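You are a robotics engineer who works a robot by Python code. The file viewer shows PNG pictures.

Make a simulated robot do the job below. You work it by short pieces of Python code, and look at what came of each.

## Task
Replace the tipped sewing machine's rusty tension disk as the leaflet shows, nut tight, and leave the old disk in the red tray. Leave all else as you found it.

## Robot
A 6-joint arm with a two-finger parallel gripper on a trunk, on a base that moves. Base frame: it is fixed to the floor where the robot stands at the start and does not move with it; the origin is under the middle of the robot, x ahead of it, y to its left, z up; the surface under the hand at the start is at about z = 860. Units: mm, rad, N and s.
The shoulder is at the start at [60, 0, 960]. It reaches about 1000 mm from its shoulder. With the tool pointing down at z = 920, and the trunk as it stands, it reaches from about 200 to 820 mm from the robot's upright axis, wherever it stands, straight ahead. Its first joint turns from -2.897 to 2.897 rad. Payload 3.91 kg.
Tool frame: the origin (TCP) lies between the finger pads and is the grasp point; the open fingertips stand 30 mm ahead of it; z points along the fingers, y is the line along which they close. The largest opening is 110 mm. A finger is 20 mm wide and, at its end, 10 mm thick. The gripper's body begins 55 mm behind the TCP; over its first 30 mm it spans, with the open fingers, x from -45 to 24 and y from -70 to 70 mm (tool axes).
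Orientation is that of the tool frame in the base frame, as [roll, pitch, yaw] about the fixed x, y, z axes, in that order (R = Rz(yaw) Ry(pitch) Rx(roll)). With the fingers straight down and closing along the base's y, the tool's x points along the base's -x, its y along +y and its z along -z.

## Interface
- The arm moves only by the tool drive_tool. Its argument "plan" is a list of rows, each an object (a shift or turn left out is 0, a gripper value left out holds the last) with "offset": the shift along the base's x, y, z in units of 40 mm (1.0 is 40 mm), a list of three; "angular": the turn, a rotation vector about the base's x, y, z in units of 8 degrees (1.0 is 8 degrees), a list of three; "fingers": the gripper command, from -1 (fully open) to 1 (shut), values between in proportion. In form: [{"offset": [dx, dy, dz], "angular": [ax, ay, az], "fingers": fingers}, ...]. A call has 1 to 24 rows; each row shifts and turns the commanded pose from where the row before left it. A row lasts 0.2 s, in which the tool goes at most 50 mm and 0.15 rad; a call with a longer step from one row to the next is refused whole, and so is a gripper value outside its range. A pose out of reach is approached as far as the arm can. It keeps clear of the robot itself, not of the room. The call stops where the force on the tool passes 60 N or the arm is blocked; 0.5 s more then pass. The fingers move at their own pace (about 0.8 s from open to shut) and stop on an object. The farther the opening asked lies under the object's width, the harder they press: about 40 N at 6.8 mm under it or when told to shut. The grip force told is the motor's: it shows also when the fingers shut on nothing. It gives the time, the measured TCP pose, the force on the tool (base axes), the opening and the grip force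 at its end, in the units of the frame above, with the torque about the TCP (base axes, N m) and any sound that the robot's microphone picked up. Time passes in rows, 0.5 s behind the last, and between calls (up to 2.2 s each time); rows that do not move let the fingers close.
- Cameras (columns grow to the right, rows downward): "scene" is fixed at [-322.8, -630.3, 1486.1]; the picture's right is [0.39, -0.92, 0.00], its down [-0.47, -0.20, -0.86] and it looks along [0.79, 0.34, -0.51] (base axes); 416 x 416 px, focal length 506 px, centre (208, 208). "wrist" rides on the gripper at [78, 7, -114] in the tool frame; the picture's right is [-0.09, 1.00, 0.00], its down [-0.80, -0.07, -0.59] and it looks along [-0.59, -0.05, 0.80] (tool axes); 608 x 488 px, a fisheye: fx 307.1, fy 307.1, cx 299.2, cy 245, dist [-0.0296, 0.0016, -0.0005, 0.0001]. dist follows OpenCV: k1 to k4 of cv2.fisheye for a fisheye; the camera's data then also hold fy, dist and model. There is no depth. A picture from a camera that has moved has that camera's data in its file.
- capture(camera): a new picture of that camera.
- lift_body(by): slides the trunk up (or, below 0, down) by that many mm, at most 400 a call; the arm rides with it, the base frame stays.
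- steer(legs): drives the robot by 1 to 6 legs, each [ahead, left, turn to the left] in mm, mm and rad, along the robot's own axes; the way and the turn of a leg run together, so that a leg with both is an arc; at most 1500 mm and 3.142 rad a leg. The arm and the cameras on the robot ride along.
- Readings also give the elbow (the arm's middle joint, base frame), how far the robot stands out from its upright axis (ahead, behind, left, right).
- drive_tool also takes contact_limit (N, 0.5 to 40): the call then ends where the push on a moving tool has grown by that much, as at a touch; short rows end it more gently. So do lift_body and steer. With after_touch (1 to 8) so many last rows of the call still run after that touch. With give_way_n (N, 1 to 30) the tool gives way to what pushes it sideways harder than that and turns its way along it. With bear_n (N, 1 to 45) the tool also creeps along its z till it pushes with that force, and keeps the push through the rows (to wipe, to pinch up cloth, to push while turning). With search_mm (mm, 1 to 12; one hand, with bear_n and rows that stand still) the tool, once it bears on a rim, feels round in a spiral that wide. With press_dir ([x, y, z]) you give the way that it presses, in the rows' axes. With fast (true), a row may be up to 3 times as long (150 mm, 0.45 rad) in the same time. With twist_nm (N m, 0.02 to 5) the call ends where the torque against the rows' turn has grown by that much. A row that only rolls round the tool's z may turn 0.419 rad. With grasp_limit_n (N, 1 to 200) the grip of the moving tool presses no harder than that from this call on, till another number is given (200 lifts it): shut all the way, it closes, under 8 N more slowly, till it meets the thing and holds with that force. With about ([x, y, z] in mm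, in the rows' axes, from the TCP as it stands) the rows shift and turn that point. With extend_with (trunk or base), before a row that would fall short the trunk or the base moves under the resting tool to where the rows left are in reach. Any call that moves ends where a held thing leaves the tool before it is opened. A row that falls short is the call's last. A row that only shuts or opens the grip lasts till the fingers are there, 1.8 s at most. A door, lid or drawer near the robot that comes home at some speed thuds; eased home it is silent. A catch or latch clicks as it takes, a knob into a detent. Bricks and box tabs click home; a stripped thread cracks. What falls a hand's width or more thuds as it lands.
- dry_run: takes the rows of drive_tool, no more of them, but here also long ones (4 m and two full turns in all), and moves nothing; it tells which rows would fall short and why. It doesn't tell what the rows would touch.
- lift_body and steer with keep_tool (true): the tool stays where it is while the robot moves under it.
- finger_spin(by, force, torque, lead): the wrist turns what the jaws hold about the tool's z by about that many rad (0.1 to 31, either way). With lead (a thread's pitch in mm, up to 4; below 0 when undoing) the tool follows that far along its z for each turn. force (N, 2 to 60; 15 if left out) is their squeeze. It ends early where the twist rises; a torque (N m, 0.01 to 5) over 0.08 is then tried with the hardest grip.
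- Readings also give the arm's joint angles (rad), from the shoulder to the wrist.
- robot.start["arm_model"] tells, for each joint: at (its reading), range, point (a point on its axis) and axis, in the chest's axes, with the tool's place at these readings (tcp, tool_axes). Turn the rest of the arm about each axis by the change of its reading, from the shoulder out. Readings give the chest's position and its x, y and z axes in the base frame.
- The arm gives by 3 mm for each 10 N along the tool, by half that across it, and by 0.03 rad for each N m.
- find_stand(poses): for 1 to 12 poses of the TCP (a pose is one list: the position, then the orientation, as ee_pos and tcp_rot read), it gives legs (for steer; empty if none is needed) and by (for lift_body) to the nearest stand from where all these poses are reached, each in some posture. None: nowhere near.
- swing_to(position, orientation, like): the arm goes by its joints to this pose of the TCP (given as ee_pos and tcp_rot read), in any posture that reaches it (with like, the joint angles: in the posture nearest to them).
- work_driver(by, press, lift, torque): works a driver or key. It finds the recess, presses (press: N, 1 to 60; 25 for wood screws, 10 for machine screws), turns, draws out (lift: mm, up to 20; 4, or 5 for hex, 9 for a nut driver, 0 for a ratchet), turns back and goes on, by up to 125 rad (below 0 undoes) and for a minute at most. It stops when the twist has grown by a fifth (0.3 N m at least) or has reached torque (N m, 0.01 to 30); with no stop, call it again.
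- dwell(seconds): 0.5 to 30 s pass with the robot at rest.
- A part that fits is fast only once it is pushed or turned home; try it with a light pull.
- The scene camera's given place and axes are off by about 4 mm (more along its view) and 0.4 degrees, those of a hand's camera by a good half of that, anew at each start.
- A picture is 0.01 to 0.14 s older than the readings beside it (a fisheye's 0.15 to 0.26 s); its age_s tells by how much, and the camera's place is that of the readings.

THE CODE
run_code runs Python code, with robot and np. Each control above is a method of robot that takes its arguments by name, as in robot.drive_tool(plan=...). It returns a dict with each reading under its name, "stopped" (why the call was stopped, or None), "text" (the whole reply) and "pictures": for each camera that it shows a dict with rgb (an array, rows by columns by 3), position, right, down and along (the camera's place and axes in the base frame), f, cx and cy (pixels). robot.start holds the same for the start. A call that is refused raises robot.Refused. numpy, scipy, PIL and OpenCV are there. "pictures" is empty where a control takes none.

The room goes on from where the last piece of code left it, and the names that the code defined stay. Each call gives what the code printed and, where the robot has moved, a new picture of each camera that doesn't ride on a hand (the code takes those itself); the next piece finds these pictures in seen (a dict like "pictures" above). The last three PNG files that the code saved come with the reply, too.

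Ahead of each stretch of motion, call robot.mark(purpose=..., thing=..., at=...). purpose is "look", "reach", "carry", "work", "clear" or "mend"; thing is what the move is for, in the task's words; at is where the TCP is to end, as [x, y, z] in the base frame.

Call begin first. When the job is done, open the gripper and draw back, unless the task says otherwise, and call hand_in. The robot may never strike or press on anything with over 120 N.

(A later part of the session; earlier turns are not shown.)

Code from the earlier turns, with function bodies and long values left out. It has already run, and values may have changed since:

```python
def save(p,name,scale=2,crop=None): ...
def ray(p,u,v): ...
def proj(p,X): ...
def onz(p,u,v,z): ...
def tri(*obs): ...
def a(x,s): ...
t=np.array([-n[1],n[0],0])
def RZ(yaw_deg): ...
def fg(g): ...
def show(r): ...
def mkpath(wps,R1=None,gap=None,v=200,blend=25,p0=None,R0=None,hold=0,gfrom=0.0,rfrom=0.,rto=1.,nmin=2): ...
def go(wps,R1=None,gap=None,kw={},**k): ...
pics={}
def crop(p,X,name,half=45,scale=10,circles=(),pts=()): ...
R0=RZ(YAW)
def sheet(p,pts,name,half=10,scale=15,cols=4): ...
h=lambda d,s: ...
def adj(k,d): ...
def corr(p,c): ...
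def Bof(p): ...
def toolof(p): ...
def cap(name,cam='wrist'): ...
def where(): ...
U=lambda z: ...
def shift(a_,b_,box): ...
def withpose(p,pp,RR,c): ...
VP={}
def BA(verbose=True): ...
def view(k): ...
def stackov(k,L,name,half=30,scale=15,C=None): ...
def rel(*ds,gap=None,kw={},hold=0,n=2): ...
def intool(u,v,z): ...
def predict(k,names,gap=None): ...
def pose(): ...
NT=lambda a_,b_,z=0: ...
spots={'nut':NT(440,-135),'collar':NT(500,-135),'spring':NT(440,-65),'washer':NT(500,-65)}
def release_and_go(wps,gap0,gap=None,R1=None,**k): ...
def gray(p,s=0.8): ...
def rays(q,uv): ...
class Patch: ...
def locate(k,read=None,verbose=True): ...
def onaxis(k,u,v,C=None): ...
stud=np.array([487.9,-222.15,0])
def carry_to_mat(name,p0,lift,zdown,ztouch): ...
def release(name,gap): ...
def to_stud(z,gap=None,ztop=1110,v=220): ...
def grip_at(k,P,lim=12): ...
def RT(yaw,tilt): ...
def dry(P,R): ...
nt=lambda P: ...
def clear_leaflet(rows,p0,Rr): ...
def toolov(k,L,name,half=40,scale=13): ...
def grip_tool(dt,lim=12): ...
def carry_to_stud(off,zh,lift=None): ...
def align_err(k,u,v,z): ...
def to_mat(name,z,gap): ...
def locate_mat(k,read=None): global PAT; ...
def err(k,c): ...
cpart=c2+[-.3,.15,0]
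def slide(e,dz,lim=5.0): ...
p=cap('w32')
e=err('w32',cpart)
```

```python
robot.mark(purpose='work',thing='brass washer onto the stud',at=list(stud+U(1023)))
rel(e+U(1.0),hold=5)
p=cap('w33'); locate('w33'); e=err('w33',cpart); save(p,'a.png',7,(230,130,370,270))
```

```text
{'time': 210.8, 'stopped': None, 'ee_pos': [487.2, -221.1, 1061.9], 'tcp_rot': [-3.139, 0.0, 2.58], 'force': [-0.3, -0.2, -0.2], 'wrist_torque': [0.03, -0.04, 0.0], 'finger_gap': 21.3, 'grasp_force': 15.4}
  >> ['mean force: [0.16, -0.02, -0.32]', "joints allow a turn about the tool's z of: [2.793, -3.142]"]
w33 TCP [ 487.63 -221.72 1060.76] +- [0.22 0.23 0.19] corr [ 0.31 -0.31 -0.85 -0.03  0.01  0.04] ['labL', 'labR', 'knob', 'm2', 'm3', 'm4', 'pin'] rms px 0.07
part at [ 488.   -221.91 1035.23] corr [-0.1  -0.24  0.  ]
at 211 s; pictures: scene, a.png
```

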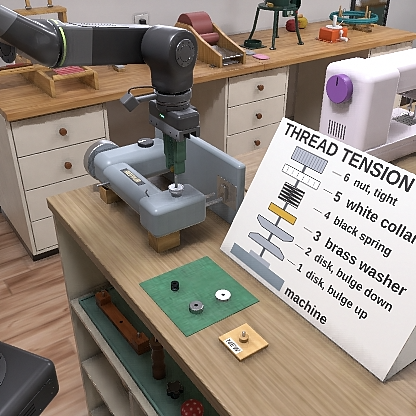

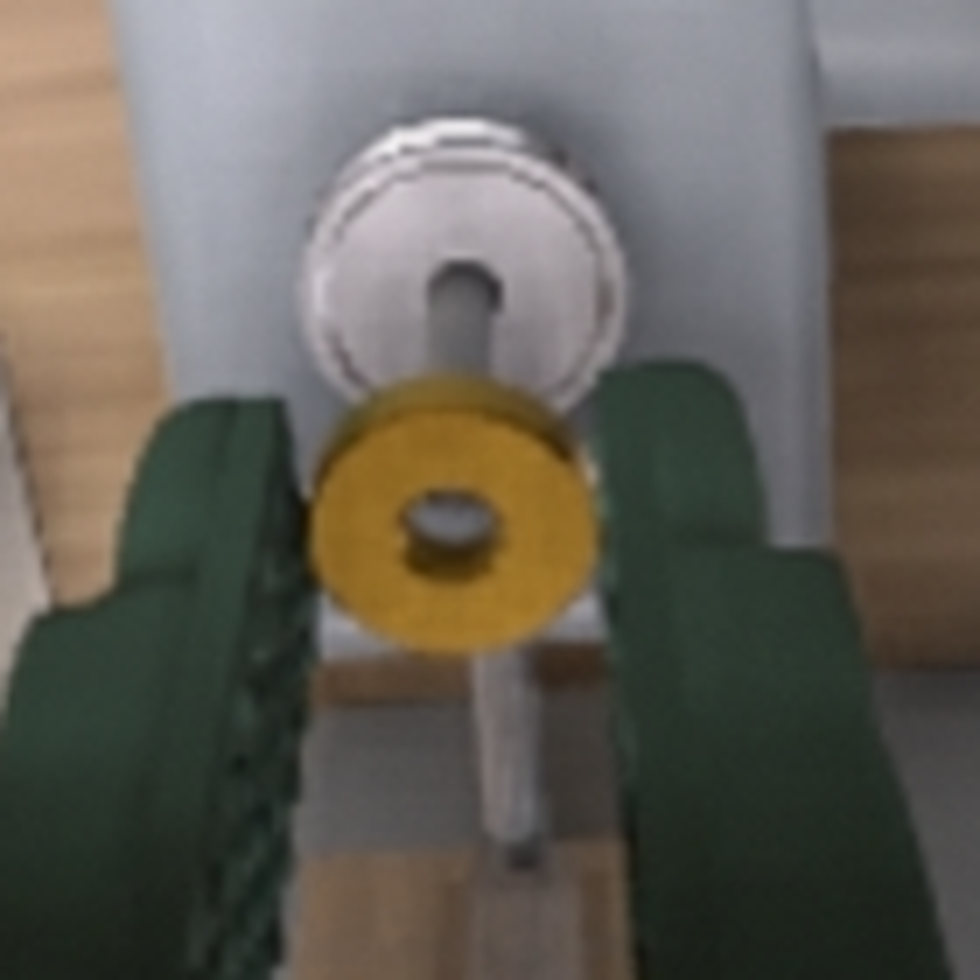

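```python
slide(np.zeros(3),1060.8-1022.8)
p=cap('w34'); locate('w34'); e=err('w34',cpart); save(p,'a.png',7,(230,130,370,270))
```

```text
{'time': 213.9, 'stopped': "stopped in row 12: the force on the tool changed by as much as was asked; the commanded pose now lies on the row's line, as far along as the tool got", 'ee_pos': [488.0, -221.4, 1024.1], 'tcp_rot': [-3.139, 0.0, 2.58], 'force': [-0.3, 0.0, 0.7], 'wrist_torque': [0.01, 0.01, 0.0], 'finger_gap': 21.3, 'grasp_force': 14.5}
  >> ["joints allow a turn about the tool's z of: [2.793, -3.142]", "stopped in row 12: the force on the tool changed by as much as was asked; the commanded pose now lies on the row's line, as far along as the tool got"]
w34 TCP [ 487.46 -221.76 1023.16] +- [0.2  0.21 0.18] corr [-0.28  0.08 -0.83  0.07 -0.05  0.  ] ['labL', 'labR', 'knob', 'm2', 'm3', 'm4', 'pin'] rms px 0.14
part at [ 487.84 -221.95  997.63] corr [ 0.06 -0.2   0.  ]
at 214 s; pictures: scene, a.png
```

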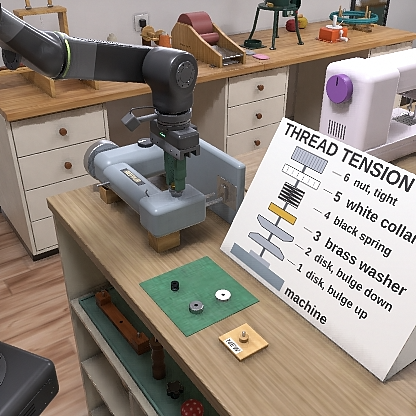

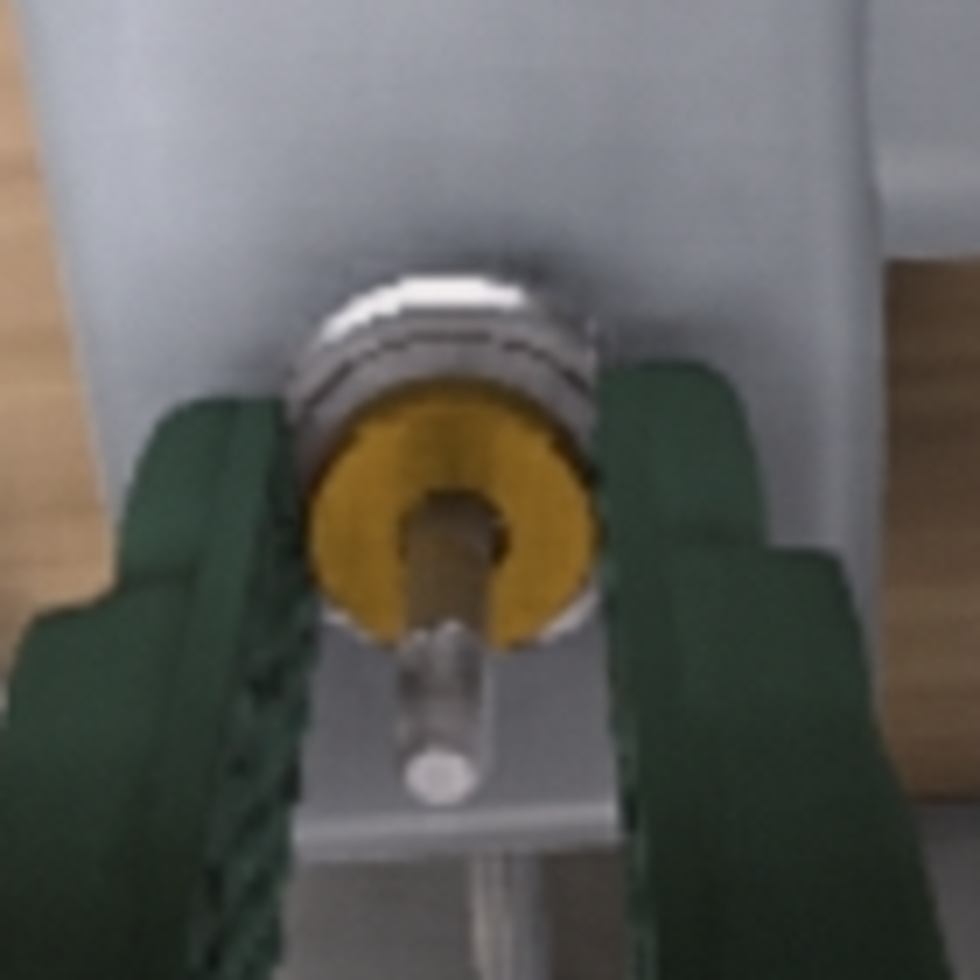

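```python
release('brass washer',32)
p=cap('w35'); locate('w35'); stackov('w35',[(1028.4,2),(997.4,11),(991.3,15)],'b.png',45,10)
def to_mat(name,z,gap,k):
    p0=VP[k][0]; sp=spots[name]
    return go([np.r_[p0[:2],1088],sp+U(985),sp+U(z)],R0,gap=gap,gfrom=.35,p0=p0,v=210,blend=[16,55],hold=3)
robot.mark(purpose='reach',thing='black spring',at=list(spots['spring']+U(895)))
to_mat('spring',899,None,'w35')
p=cap('w36'); locate_mat('w36'); c2=np.array([0,0,VP['w36'][0][2]-876.3]); print(c2)
pics['w36']['rgb']=np.clip(255*(p['rgb']/255.)**.55,0,255).astype(np.uint8)
toolov('w36',[(c2,7.7),(c2,3.7),(c2+[0,0,15],7.7)],'a.png',30,17)
```

```text
{'time': 214.6, 'stopped': None, 'ee_pos': [486.6, -222.3, 1022.0], 'tcp_rot': [-3.139, 0.0, 2.58], 'force': [-0.1, -0.1, -0.4], 'wrist_torque': [0.0, 0.0, 0.0], 'finger_gap': 32.3, 'grasp_force': 0.2}
  >> ['mean force: [-0.01, 0.34, 0.29]', "joints allow a turn about the tool's z of: [2.793, -3.142]"]
w35 TCP [ 487.31 -222.92 1022.54] +- [0.18 0.2  0.16] corr [ 0.2  -0.59  0.06  0.03  0.   -0.05] ['labL', 'labR', 'knob', 'm2', 'm3', 'm4', 'pin'] rms px 0.11
b.png box (np.int64(251), np.int64(168), np.int64(341), np.int64(258)) scale 10
{'time': 217.5, 'stopped': None, 'ee_pos': [339.1, -286.1, 899.3], 'tcp_rot': [3.141, 0.002, 2.579], 'force': [-0.3, 0.3, 0.2], 'wrist_torque': [0.01, 0.01, -0.02], 'finger_gap': 32.3, 'grasp_force': 0.0}
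  >> ['mean force: [-0.31, -0.22, -0.16]', "joints allow a turn about the tool's z of: [2.967, -2.793]"]
w36 TCP [ 339.51 -287.07  899.3 ] +- [0.14 0.15 0.25] corr [ 0.04 -0.95 -0.39 -0.01  0.    0.06] ['m1', 'm4'] rms px 0.07
[ 0.     0.    23.004]
a.png box (np.int64(264), np.int64(173), np.int64(324), np.int64(233)) scale 17
at 218 s; pictures: scene, b.png, a.png
```

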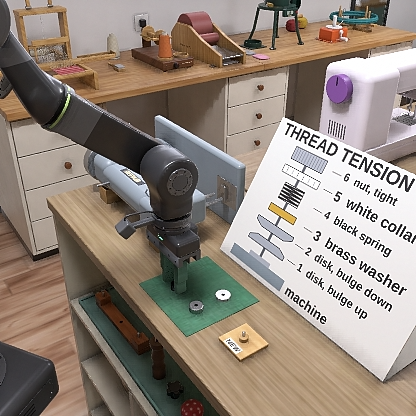

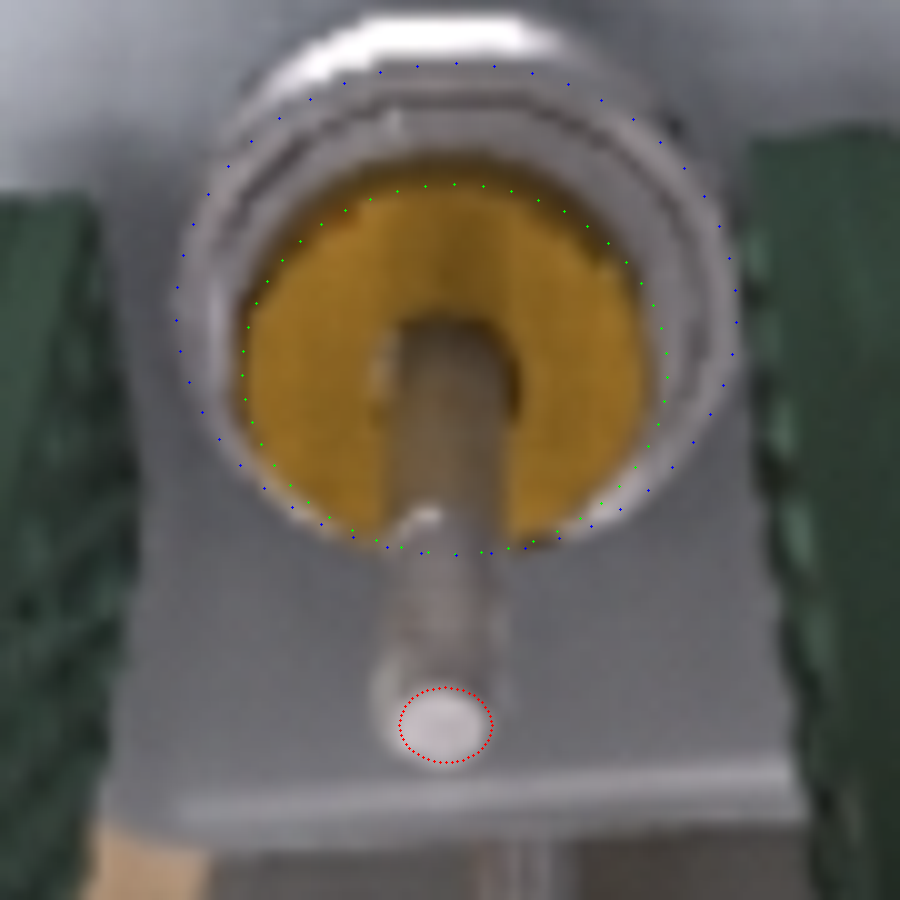

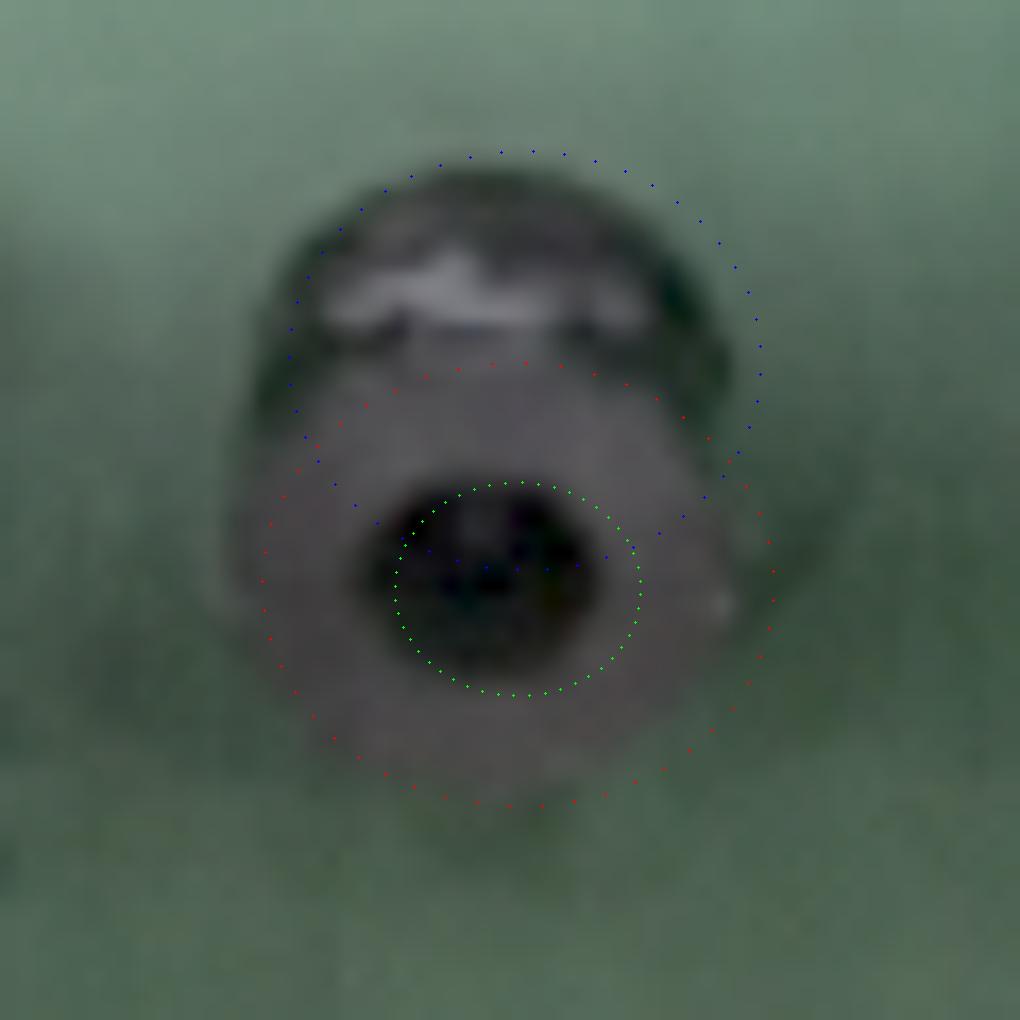

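```python
grip_tool([-0.3,-1.0,4.2],14)
p=cap('w37'); locate_mat('w37'); c2=np.array([0,0,VP['w37'][0][2]-875.4]); print(c2)
pics['w37']['rgb']=np.clip(255*(p['rgb']/255.)**.55,0,255).astype(np.uint8)
toolov('w37',[(c2,7.7),(c2,3.7),(c2+[0,0,14],7.7)],'a.png',30,17)
```

```text
{'time': 219.8, 'stopped': None, 'ee_pos': [339.4, -287.2, 896.3], 'tcp_rot': [3.139, -0.006, 2.579], 'force': [0.3, -0.7, 1.4], 'wrist_torque': [-0.03, -0.02, 0.02], 'finger_gap': 15.1, 'grasp_force': 11.4}
  >> ["joints allow a turn about the tool's z of: [2.967, -2.793]"]
w37 TCP [ 339.86 -287.83  895.43] +- [0.13 0.14 0.25] corr [ 0.33 -0.1  -0.83 -0.   -0.01  0.03] ['m1', 'm4'] rms px 0.05
[ 0.     0.    20.027]
a.png box (np.int64(264), np.int64(173), np.int64(324), np.int64(233)) scale 17
at 220 s; pictures: scene, a.png
```

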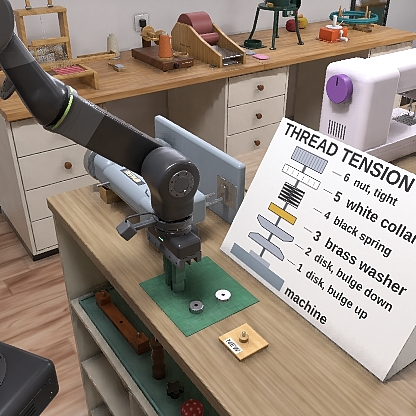

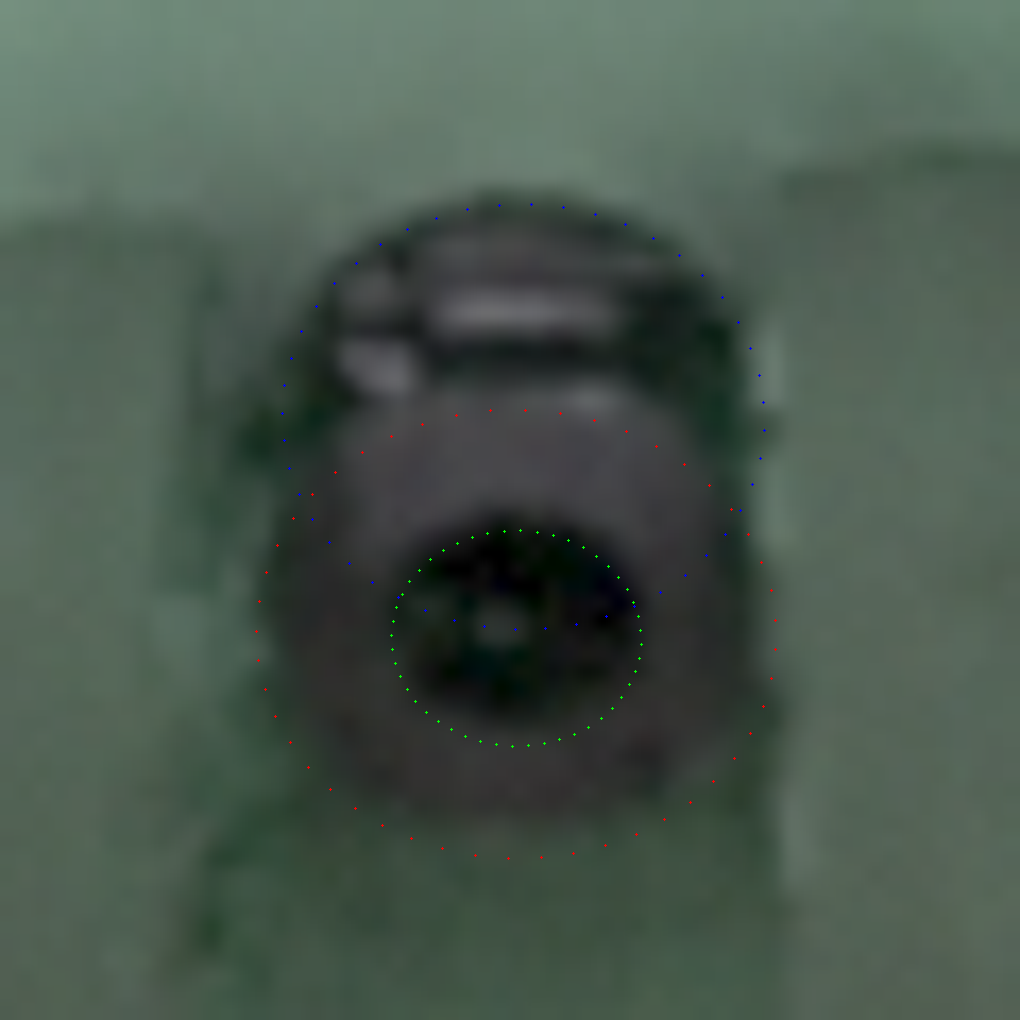

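```python
def carry_to_stud(off,zh,k):
    p0=VP[k][0]; T=stud-R0.apply([off[0],off[1],0])
    return go([np.r_[p0[:2],1030],T+U(1115)-25*t,T+U(zh+22),T+U(zh)],R0,v=190,blend=[80,30,10],p0=p0,hold=5)
cpart=np.array([0.45,0,34.])
robot.mark(purpose='carry',thing='black spring onto the stud',at=list(stud+U(1031.4)))
carry_to_stud(cpart,1067,'w37')
p=cap('w38'); locate('w38'); e=err('w38',cpart); toolov('w38',[(cpart,7.7),(cpart-[0,0,14],3.7),(cpart-[0,0,14],7.7)],'a.png',40,13)
```

```text
{'time': 223.3, 'stopped': None, 'ee_pos': [488.5, -222.6, 1068.4], 'tcp_rot': [-3.137, 0.001, 2.58], 'force': [-0.4, 0.4, 0.1], 'wrist_torque': [-0.01, 0.02, 0.02], 'finger_gap': 15.1, 'grasp_force': 10.8}
  >> ['mean force: [-0.17, 0.01, 0.18]', "joints allow a turn about the tool's z of: [2.793, -3.142]"]
w38 TCP [ 488.81 -222.51 1067.58] +- [0.23 0.24 0.2 ] corr [ 0.56  0.28 -0.88 -0.01  0.02  0.01] ['labL', 'labR', 'knob', 'm2', 'm3', 'm4', 'pin'] rms px 0.1
part at [ 488.38 -222.44 1033.58] corr [-0.48  0.29  0.  ]
a.png box (np.int64(254), np.int64(163), np.int64(334), np.int64(243)) scale 13
at 223 s; pictures: scene, a.png
```

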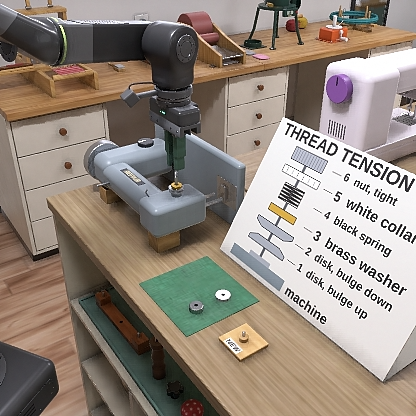

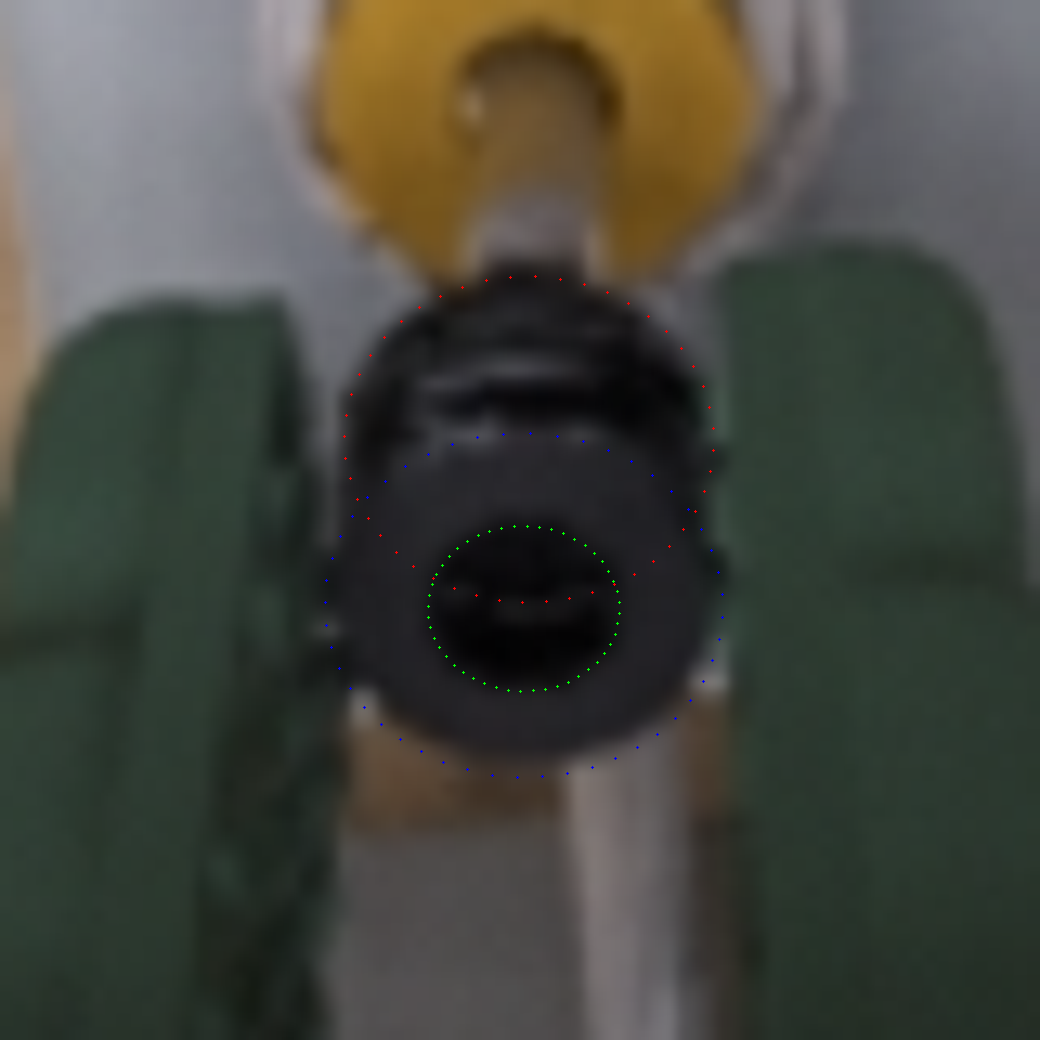

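```python
slide(e*0.7,1067.6-1031.4)
p=cap('w39'); locate('w39'); e=err('w39',cpart); save(p,'a.png',7,(230,130,370,270))
```

```text
{'time': 226.2, 'stopped': "stopped in row 12: the force on the tool changed by as much as was asked; the commanded pose now lies on the row's line, as far along as the tool got", 'ee_pos': [488.7, -221.0, 1032.8], 'tcp_rot': [-3.137, 0.001, 2.58], 'force': [0.7, -0.7, -0.5], 'wrist_torque': [-0.02, -0.02, 0.01], 'finger_gap': 15.1, 'grasp_force': 10.9}
  >> ["joints allow a turn about the tool's z of: [2.793, -3.142]", "stopped in row 12: the force on the tool changed by as much as was asked; the commanded pose now lies on the row's line, as far along as the tool got"]
w39 TCP [ 487.48 -221.81 1032.1 ] +- [0.19 0.2  0.17] corr [-0.81  0.26 -0.36  0.04 -0.   -0.01] ['labL', 'labR', 'knob', 'm2', 'm3', 'm4', 'pin'] rms px 0.08
part at [ 487.09 -221.75  998.1 ] corr [ 0.81 -0.4   0.  ]
at 226 s; pictures: scene, a.png
```

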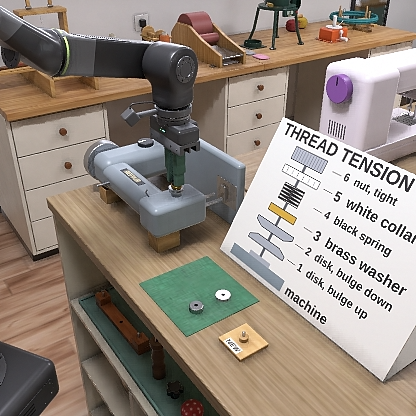

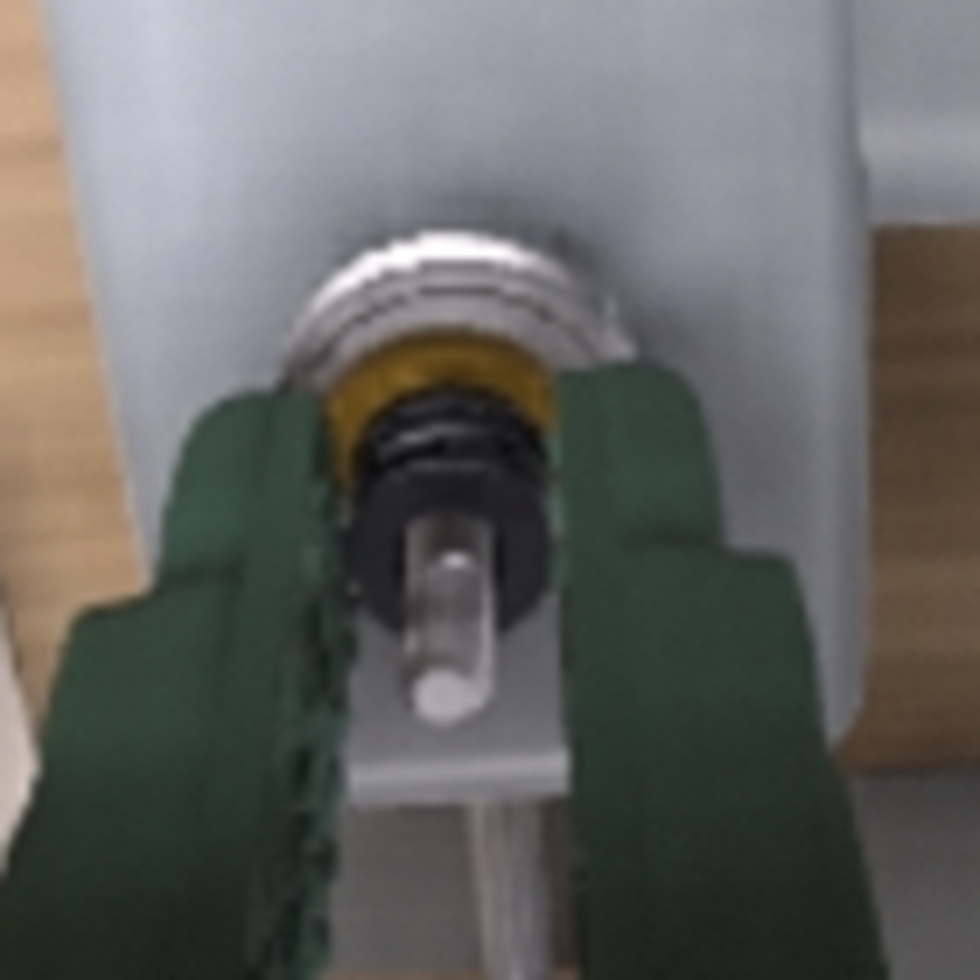

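```python
release('black spring',28)
p=cap('w40'); locate('w40'); stackov('w40',[(1028.4,2),(1011.5,7.7),(997.4,11),(991.3,15)],'b.png',45,10)
robot.mark(purpose='reach',thing='white collar',at=list(spots['collar']+U(892.5)))
to_mat('collar',897,40,'w40')
p=cap('w41'); locate_mat('w41'); c2=np.array([0,0,VP['w41'][0][2]-867.4]); print(c2)
toolov('w41',[(c2,14),(c2,3.7),(c2+[0,0,6],14)],'a.png')
```

```text
{'time': 226.7, 'stopped': None, 'ee_pos': [489.1, -220.6, 1033.1], 'tcp_rot': [-3.137, 0.001, 2.58], 'force': [-0.5, 0.1, -0.6], 'wrist_torque': [0.07, 0.02, 0.02], 'finger_gap': 28.3, 'grasp_force': 0.1}
  >> ['mean force: [0.46, -0.56, -0.2]', "joints allow a turn about the tool's z of: [2.793, -3.142]"]
w40 TCP [ 487.92 -221.5  1032.41] +- [0.19 0.2  0.17] corr [-0.78  0.19 -0.36  0.02 -0.01 -0.02] ['labL', 'labR', 'knob', 'm2', 'm3', 'm4', 'pin'] rms px 0.08
b.png box (np.int64(248), np.int64(161), np.int64(338), np.int64(251)) scale 10
{'time': 229.8, 'stopped': None, 'ee_pos': [351.8, -381.2, 896.2], 'tcp_rot': [3.137, -0.002, 2.588], 'force': [-0.5, 0.2, 0.2], 'wrist_torque': [0.0, -0.01, 0.0], 'finger_gap': 40.3, 'grasp_force': 0.1}
  >> ['mean force: [0.16, -0.24, -0.29]', "joints allow a turn about the tool's z of: [3.142, -2.793]"]
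w41 TCP [ 351.75 -381.25  894.56] +- [0.46 0.33 0.36] corr [ 0.3   0.29 -1.59 -0.05 -0.04  0.12] ['m1', 'm2'] rms px 0.41
[ 0.     0.    27.159]
a.png box (np.int64(254), np.int64(163), np.int64(334), np.int64(243)) scale 13
at 230 s; pictures: scene, b.png, a.png
```

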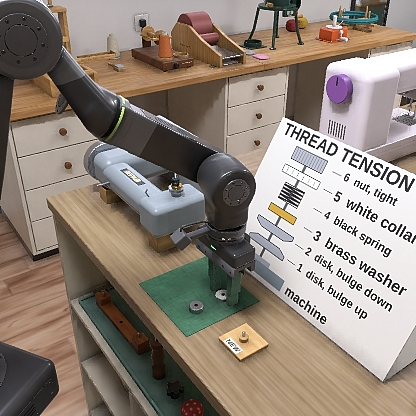

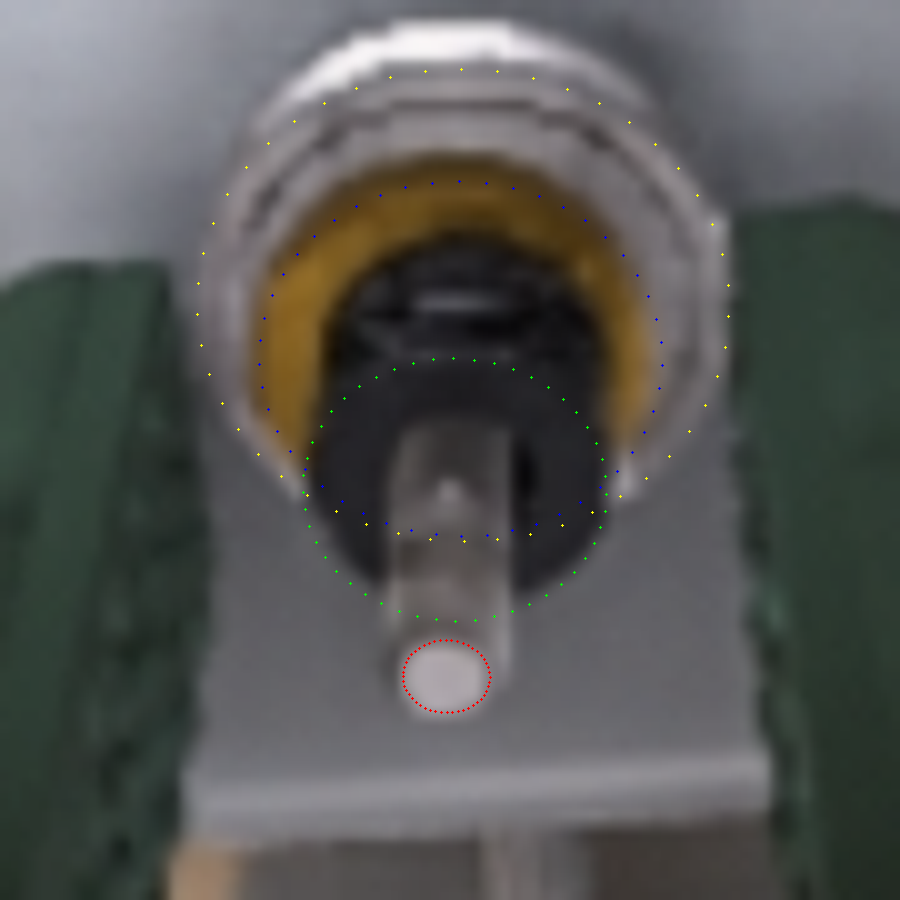

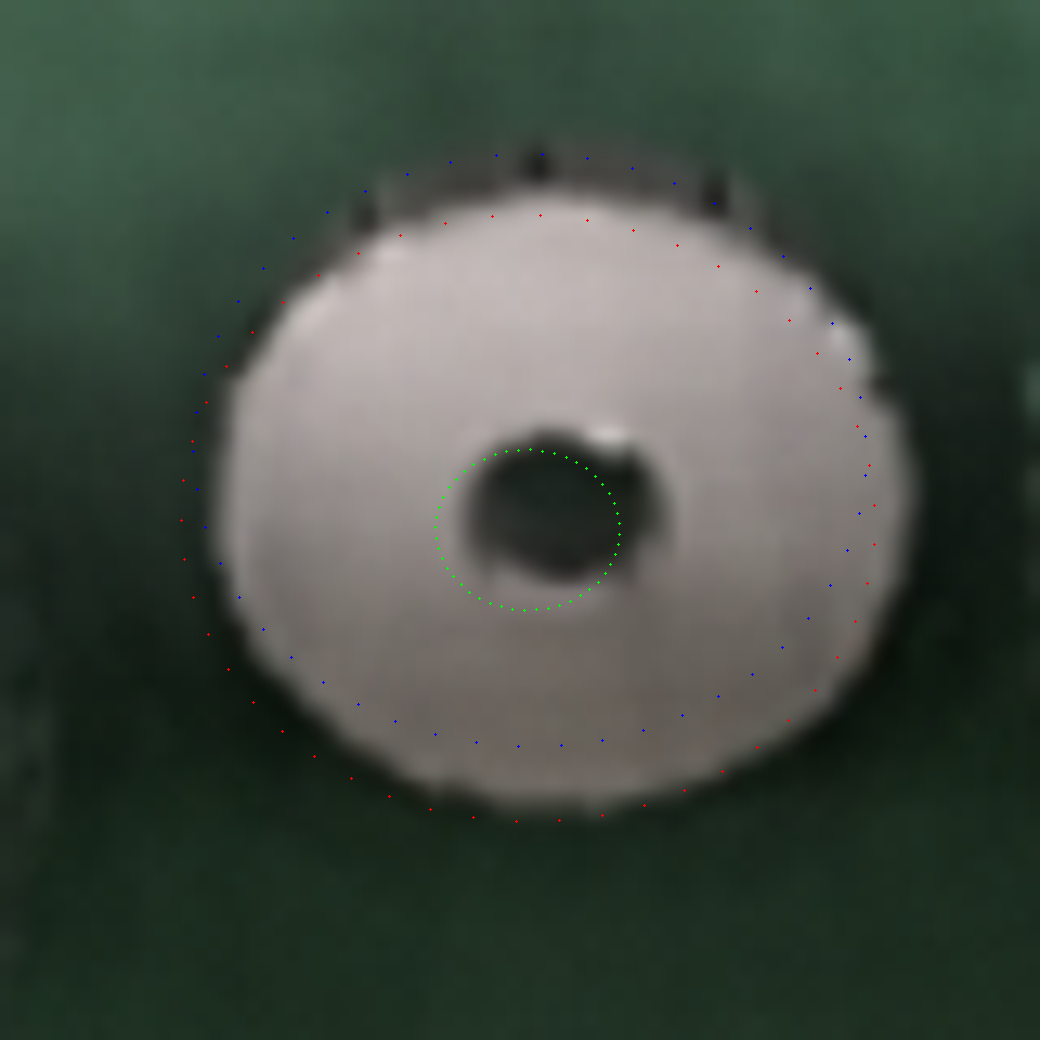

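```python
grip_tool([0.6,1.45,2.9],16)
p=cap('w42'); locate_mat('w42'); locate_mat('collar_touch',[351.9,-380.0,892.0])
c2=np.array([0,0,23.7+VP['w42'][0][2]-VP['collar_touch'][0][2]]); print(c2)
toolov('w42',[(c2,14),(c2,3.7),(c2+[0,0,6.5],14)],'a.png')
c3=np.array([0,0,23.7]); toolov('collar_touch',[(c3,14),(c3,3.7),(c3+[0,0,6.5],14)],'b.png')
```

```text
{'time': 231.7, 'stopped': None, 'ee_pos': [350.0, -380.6, 894.1], 'tcp_rot': [3.139, 0.0, 2.588], 'force': [-0.6, 0.6, 2.4], 'wrist_torque': [0.03, 0.0, -0.06], 'finger_gap': 27.2, 'grasp_force': 15.0}
  >> ["joints allow a turn about the tool's z of: [3.142, -2.793]"]
w42 TCP [ 350.8  -380.46  894.45] +- [0.32 0.27 0.32] corr [ 0.6  -0.28 -0.12 -0.03 -0.05  0.06] ['m1', 'm2'] rms px 0.21
collar_touch TCP [ 352.28 -381.41  892.33] +- [0.3  0.28 0.35] corr [ 0.52 -0.99  0.44 -0.03 -0.07  0.06] ['m1', 'm2'] rms px 0.2
[ 0.     0.    25.827]
a.png box (np.int64(254), np.int64(163), np.int64(334), np.int64(243)) scale 13
b.png box (np.int64(254), np.int64(163), np.int64(334), np.int64(243)) scale 13
at 232 s; pictures: scene, a.png, b.png
```

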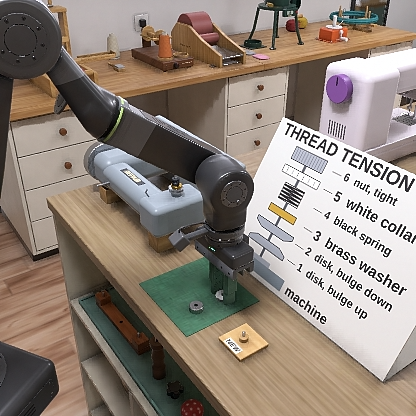

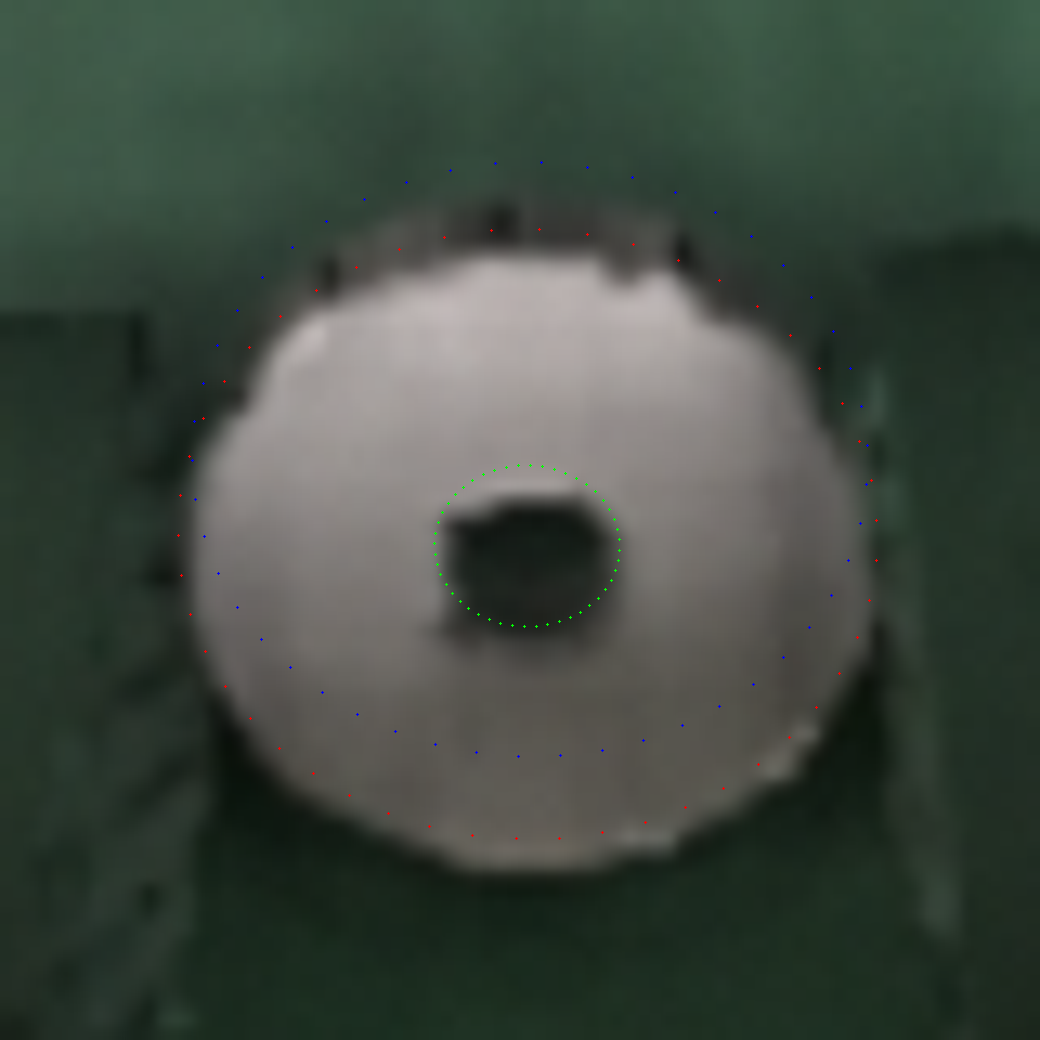

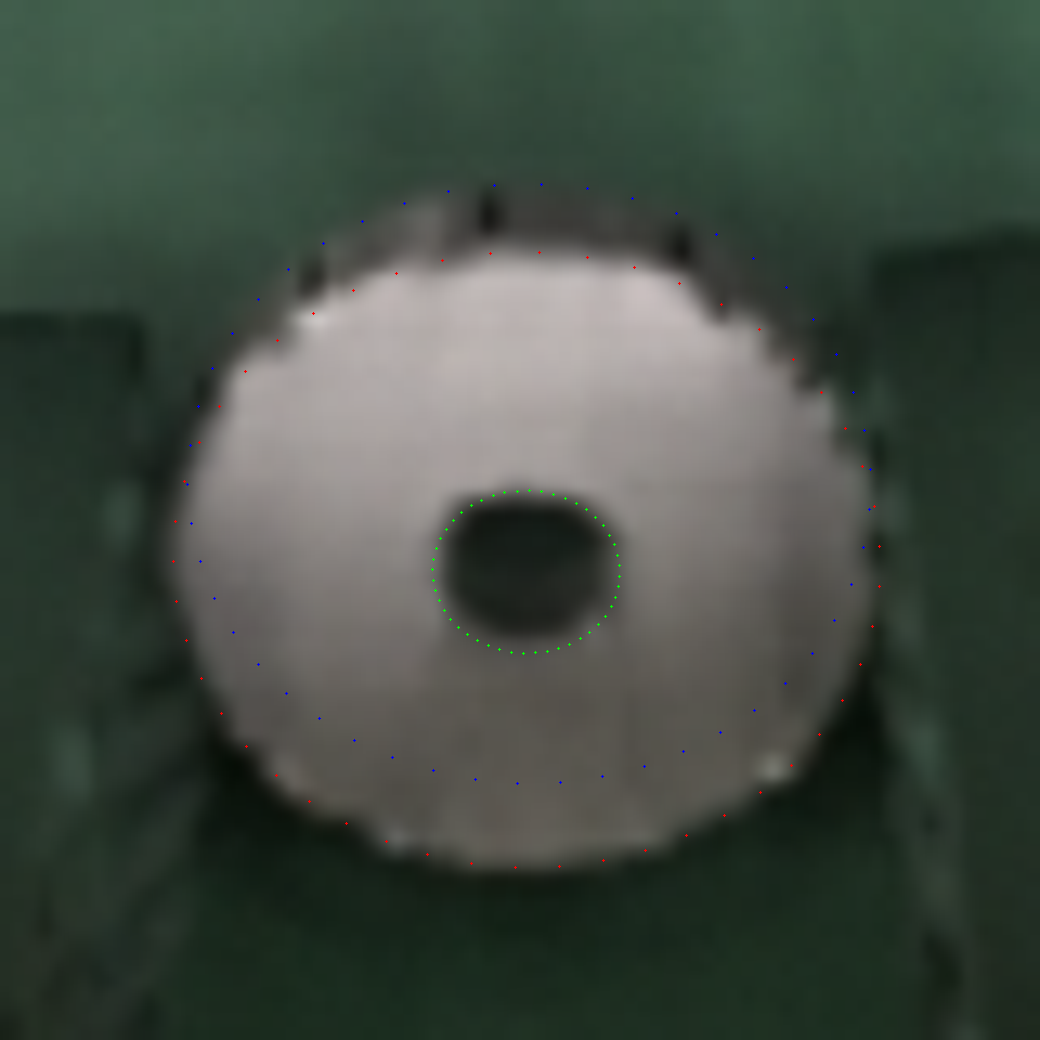

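```python
cpart=np.array([-1.3,0.1,32.5])
robot.mark(purpose='carry',thing='white collar onto the stud',at=list(stud+U(1044)))
carry_to_stud(cpart,1065.5,'w42')
p=cap('w43'); locate('w43'); e=err('w43',cpart); toolov('w43',[(cpart,14),(cpart-[0,0,6.7],3.7),(cpart-[0,0,6.7],14)],'a.png',40,13)
```

```text
{'time': 235.4, 'stopped': None, 'ee_pos': [487.5, -220.5, 1064.4], 'tcp_rot': [3.137, -0.004, 2.588], 'force': [0.1, 0.7, -0.6], 'wrist_torque': [0.0, 0.02, 0.02], 'finger_gap': 27.2, 'grasp_force': 15.3}
  >> ['mean force: [0.09, -0.02, -0.28]', "joints allow a turn about the tool's z of: [2.793, -3.142]"]
w43 TCP [ 487.79 -220.68 1064.23] +- [0.22 0.22 0.19] corr [ 0.16  0.18  0.13 -0.02 -0.01 -0.03] ['labL', 'labR', 'knob', 'm2', 'm3', 'm4', 'pin'] rms px 0.11
part at [ 488.93 -221.21 1031.73] corr [-1.03 -0.94  0.  ]
a.png box (np.int64(254), np.int64(163), np.int64(334), np.int64(243)) scale 13
at 235 s; pictures: scene, a.png
```

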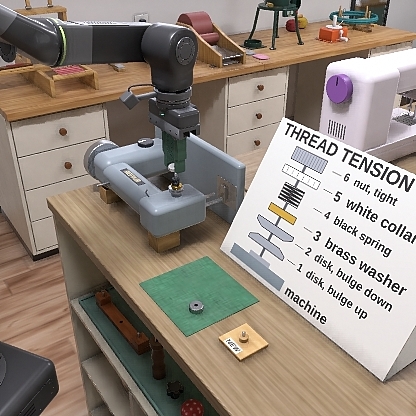

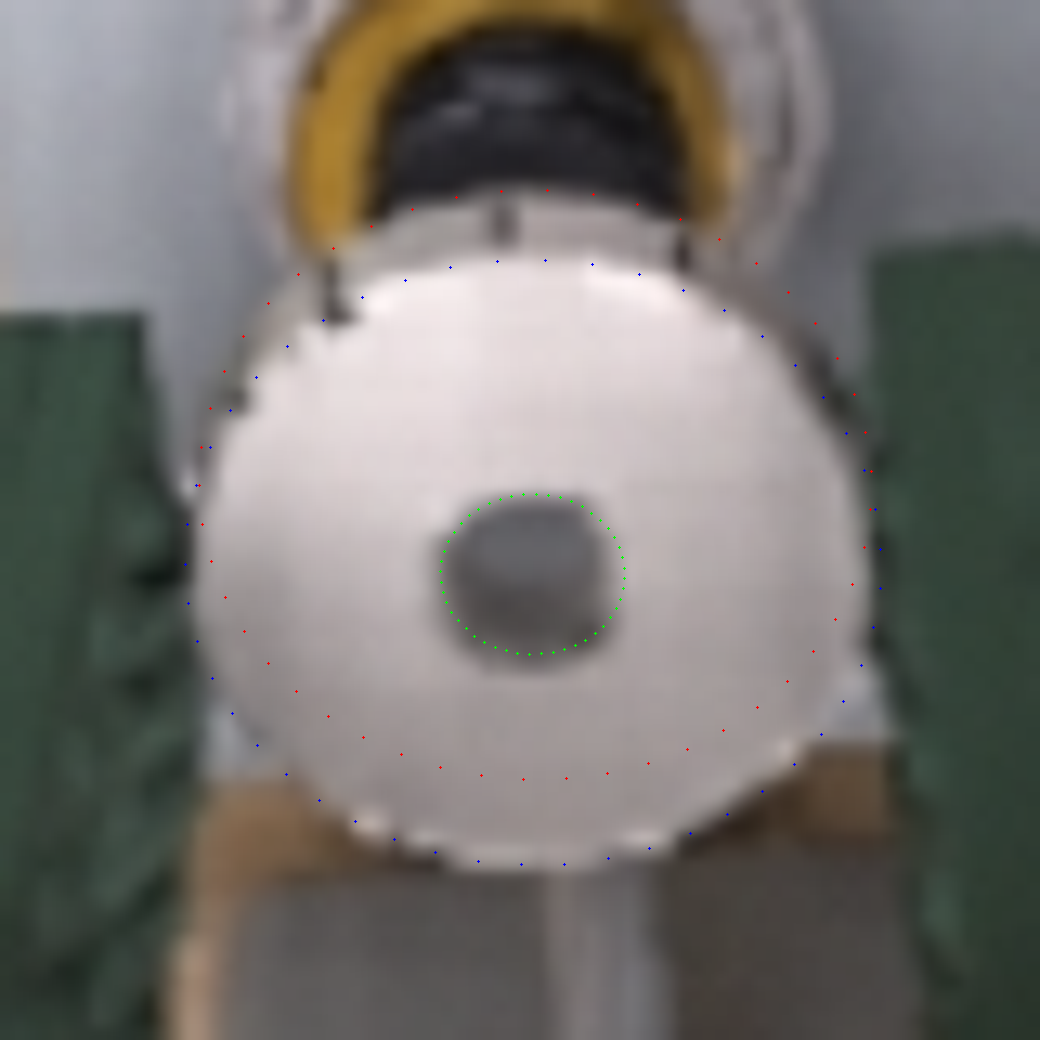

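```python
rel(e*0.85+U(-1),hold=4)
p=cap('w44'); locate('w44'); e=err('w44',cpart)
if np.linalg.norm(e)<0.9:
    slide(e*0.5,VP['w44'][0][2]-1044)
    p=cap('w45'); locate('w45'); e=err('w45',cpart)
save(p,'a.png',7,(230,130,370,270))
```

```text
{'time': 236.7, 'stopped': None, 'ee_pos': [485.5, -219.7, 1062.9], 'tcp_rot': [3.137, -0.002, 2.588], 'force': [0.5, 0.0, 0.3], 'wrist_torque': [0.01, 0.03, 0.0], 'finger_gap': 27.2, 'grasp_force': 15.6}
  >> ['mean force: [0.05, 0.12, -0.41]', "joints allow a turn about the tool's z of: [2.793, -3.142]"]
w44 TCP [ 486.64 -220.85 1062.93] +- [0.26 0.24 0.21] corr [ 0.61 -0.41 -0.12 -0.03  0.07 -0.07] ['labL', 'labR', 'knob', 'm2', 'm3', 'm4', 'pin'] rms px 0.13
part at [ 487.81 -221.38 1030.43] corr [ 0.09 -0.77  0.  ]
{'time': 239.0, 'stopped': "stopped in row 8: the force on the tool changed by as much as was asked; the commanded pose now lies on the row's line, as far along as the tool got", 'ee_pos': [485.8, -220.9, 1044.7], 'tcp_rot': [3.139, -0.002, 2.588], 'force': [0.1, -0.4, -0.3], 'wrist_torque': [-0.01, -0.01, 0.02], 'finger_gap': 27.2, 'grasp_force': 14.8}
  >> ["joints allow a turn about the tool's z of: [2.793, -3.142]", "stopped in row 8: the force on the tool changed by as much as was asked; the commanded pose now lies on the row's line, as far along as the tool got"]
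w45 TCP [ 486.38 -221.41 1044.27] +- [0.2  0.22 0.17] corr [ 0.38  0.01 -0.43 -0.06  0.02  0.03] ['labL', 'labR', 'knob', 'm2', 'm3', 'm4', 'pin'] rms px 0.06
part at [ 487.56 -221.9  1011.77] corr [ 0.34 -0.25  0.  ]
at 239 s; pictures: scene, a.png
```

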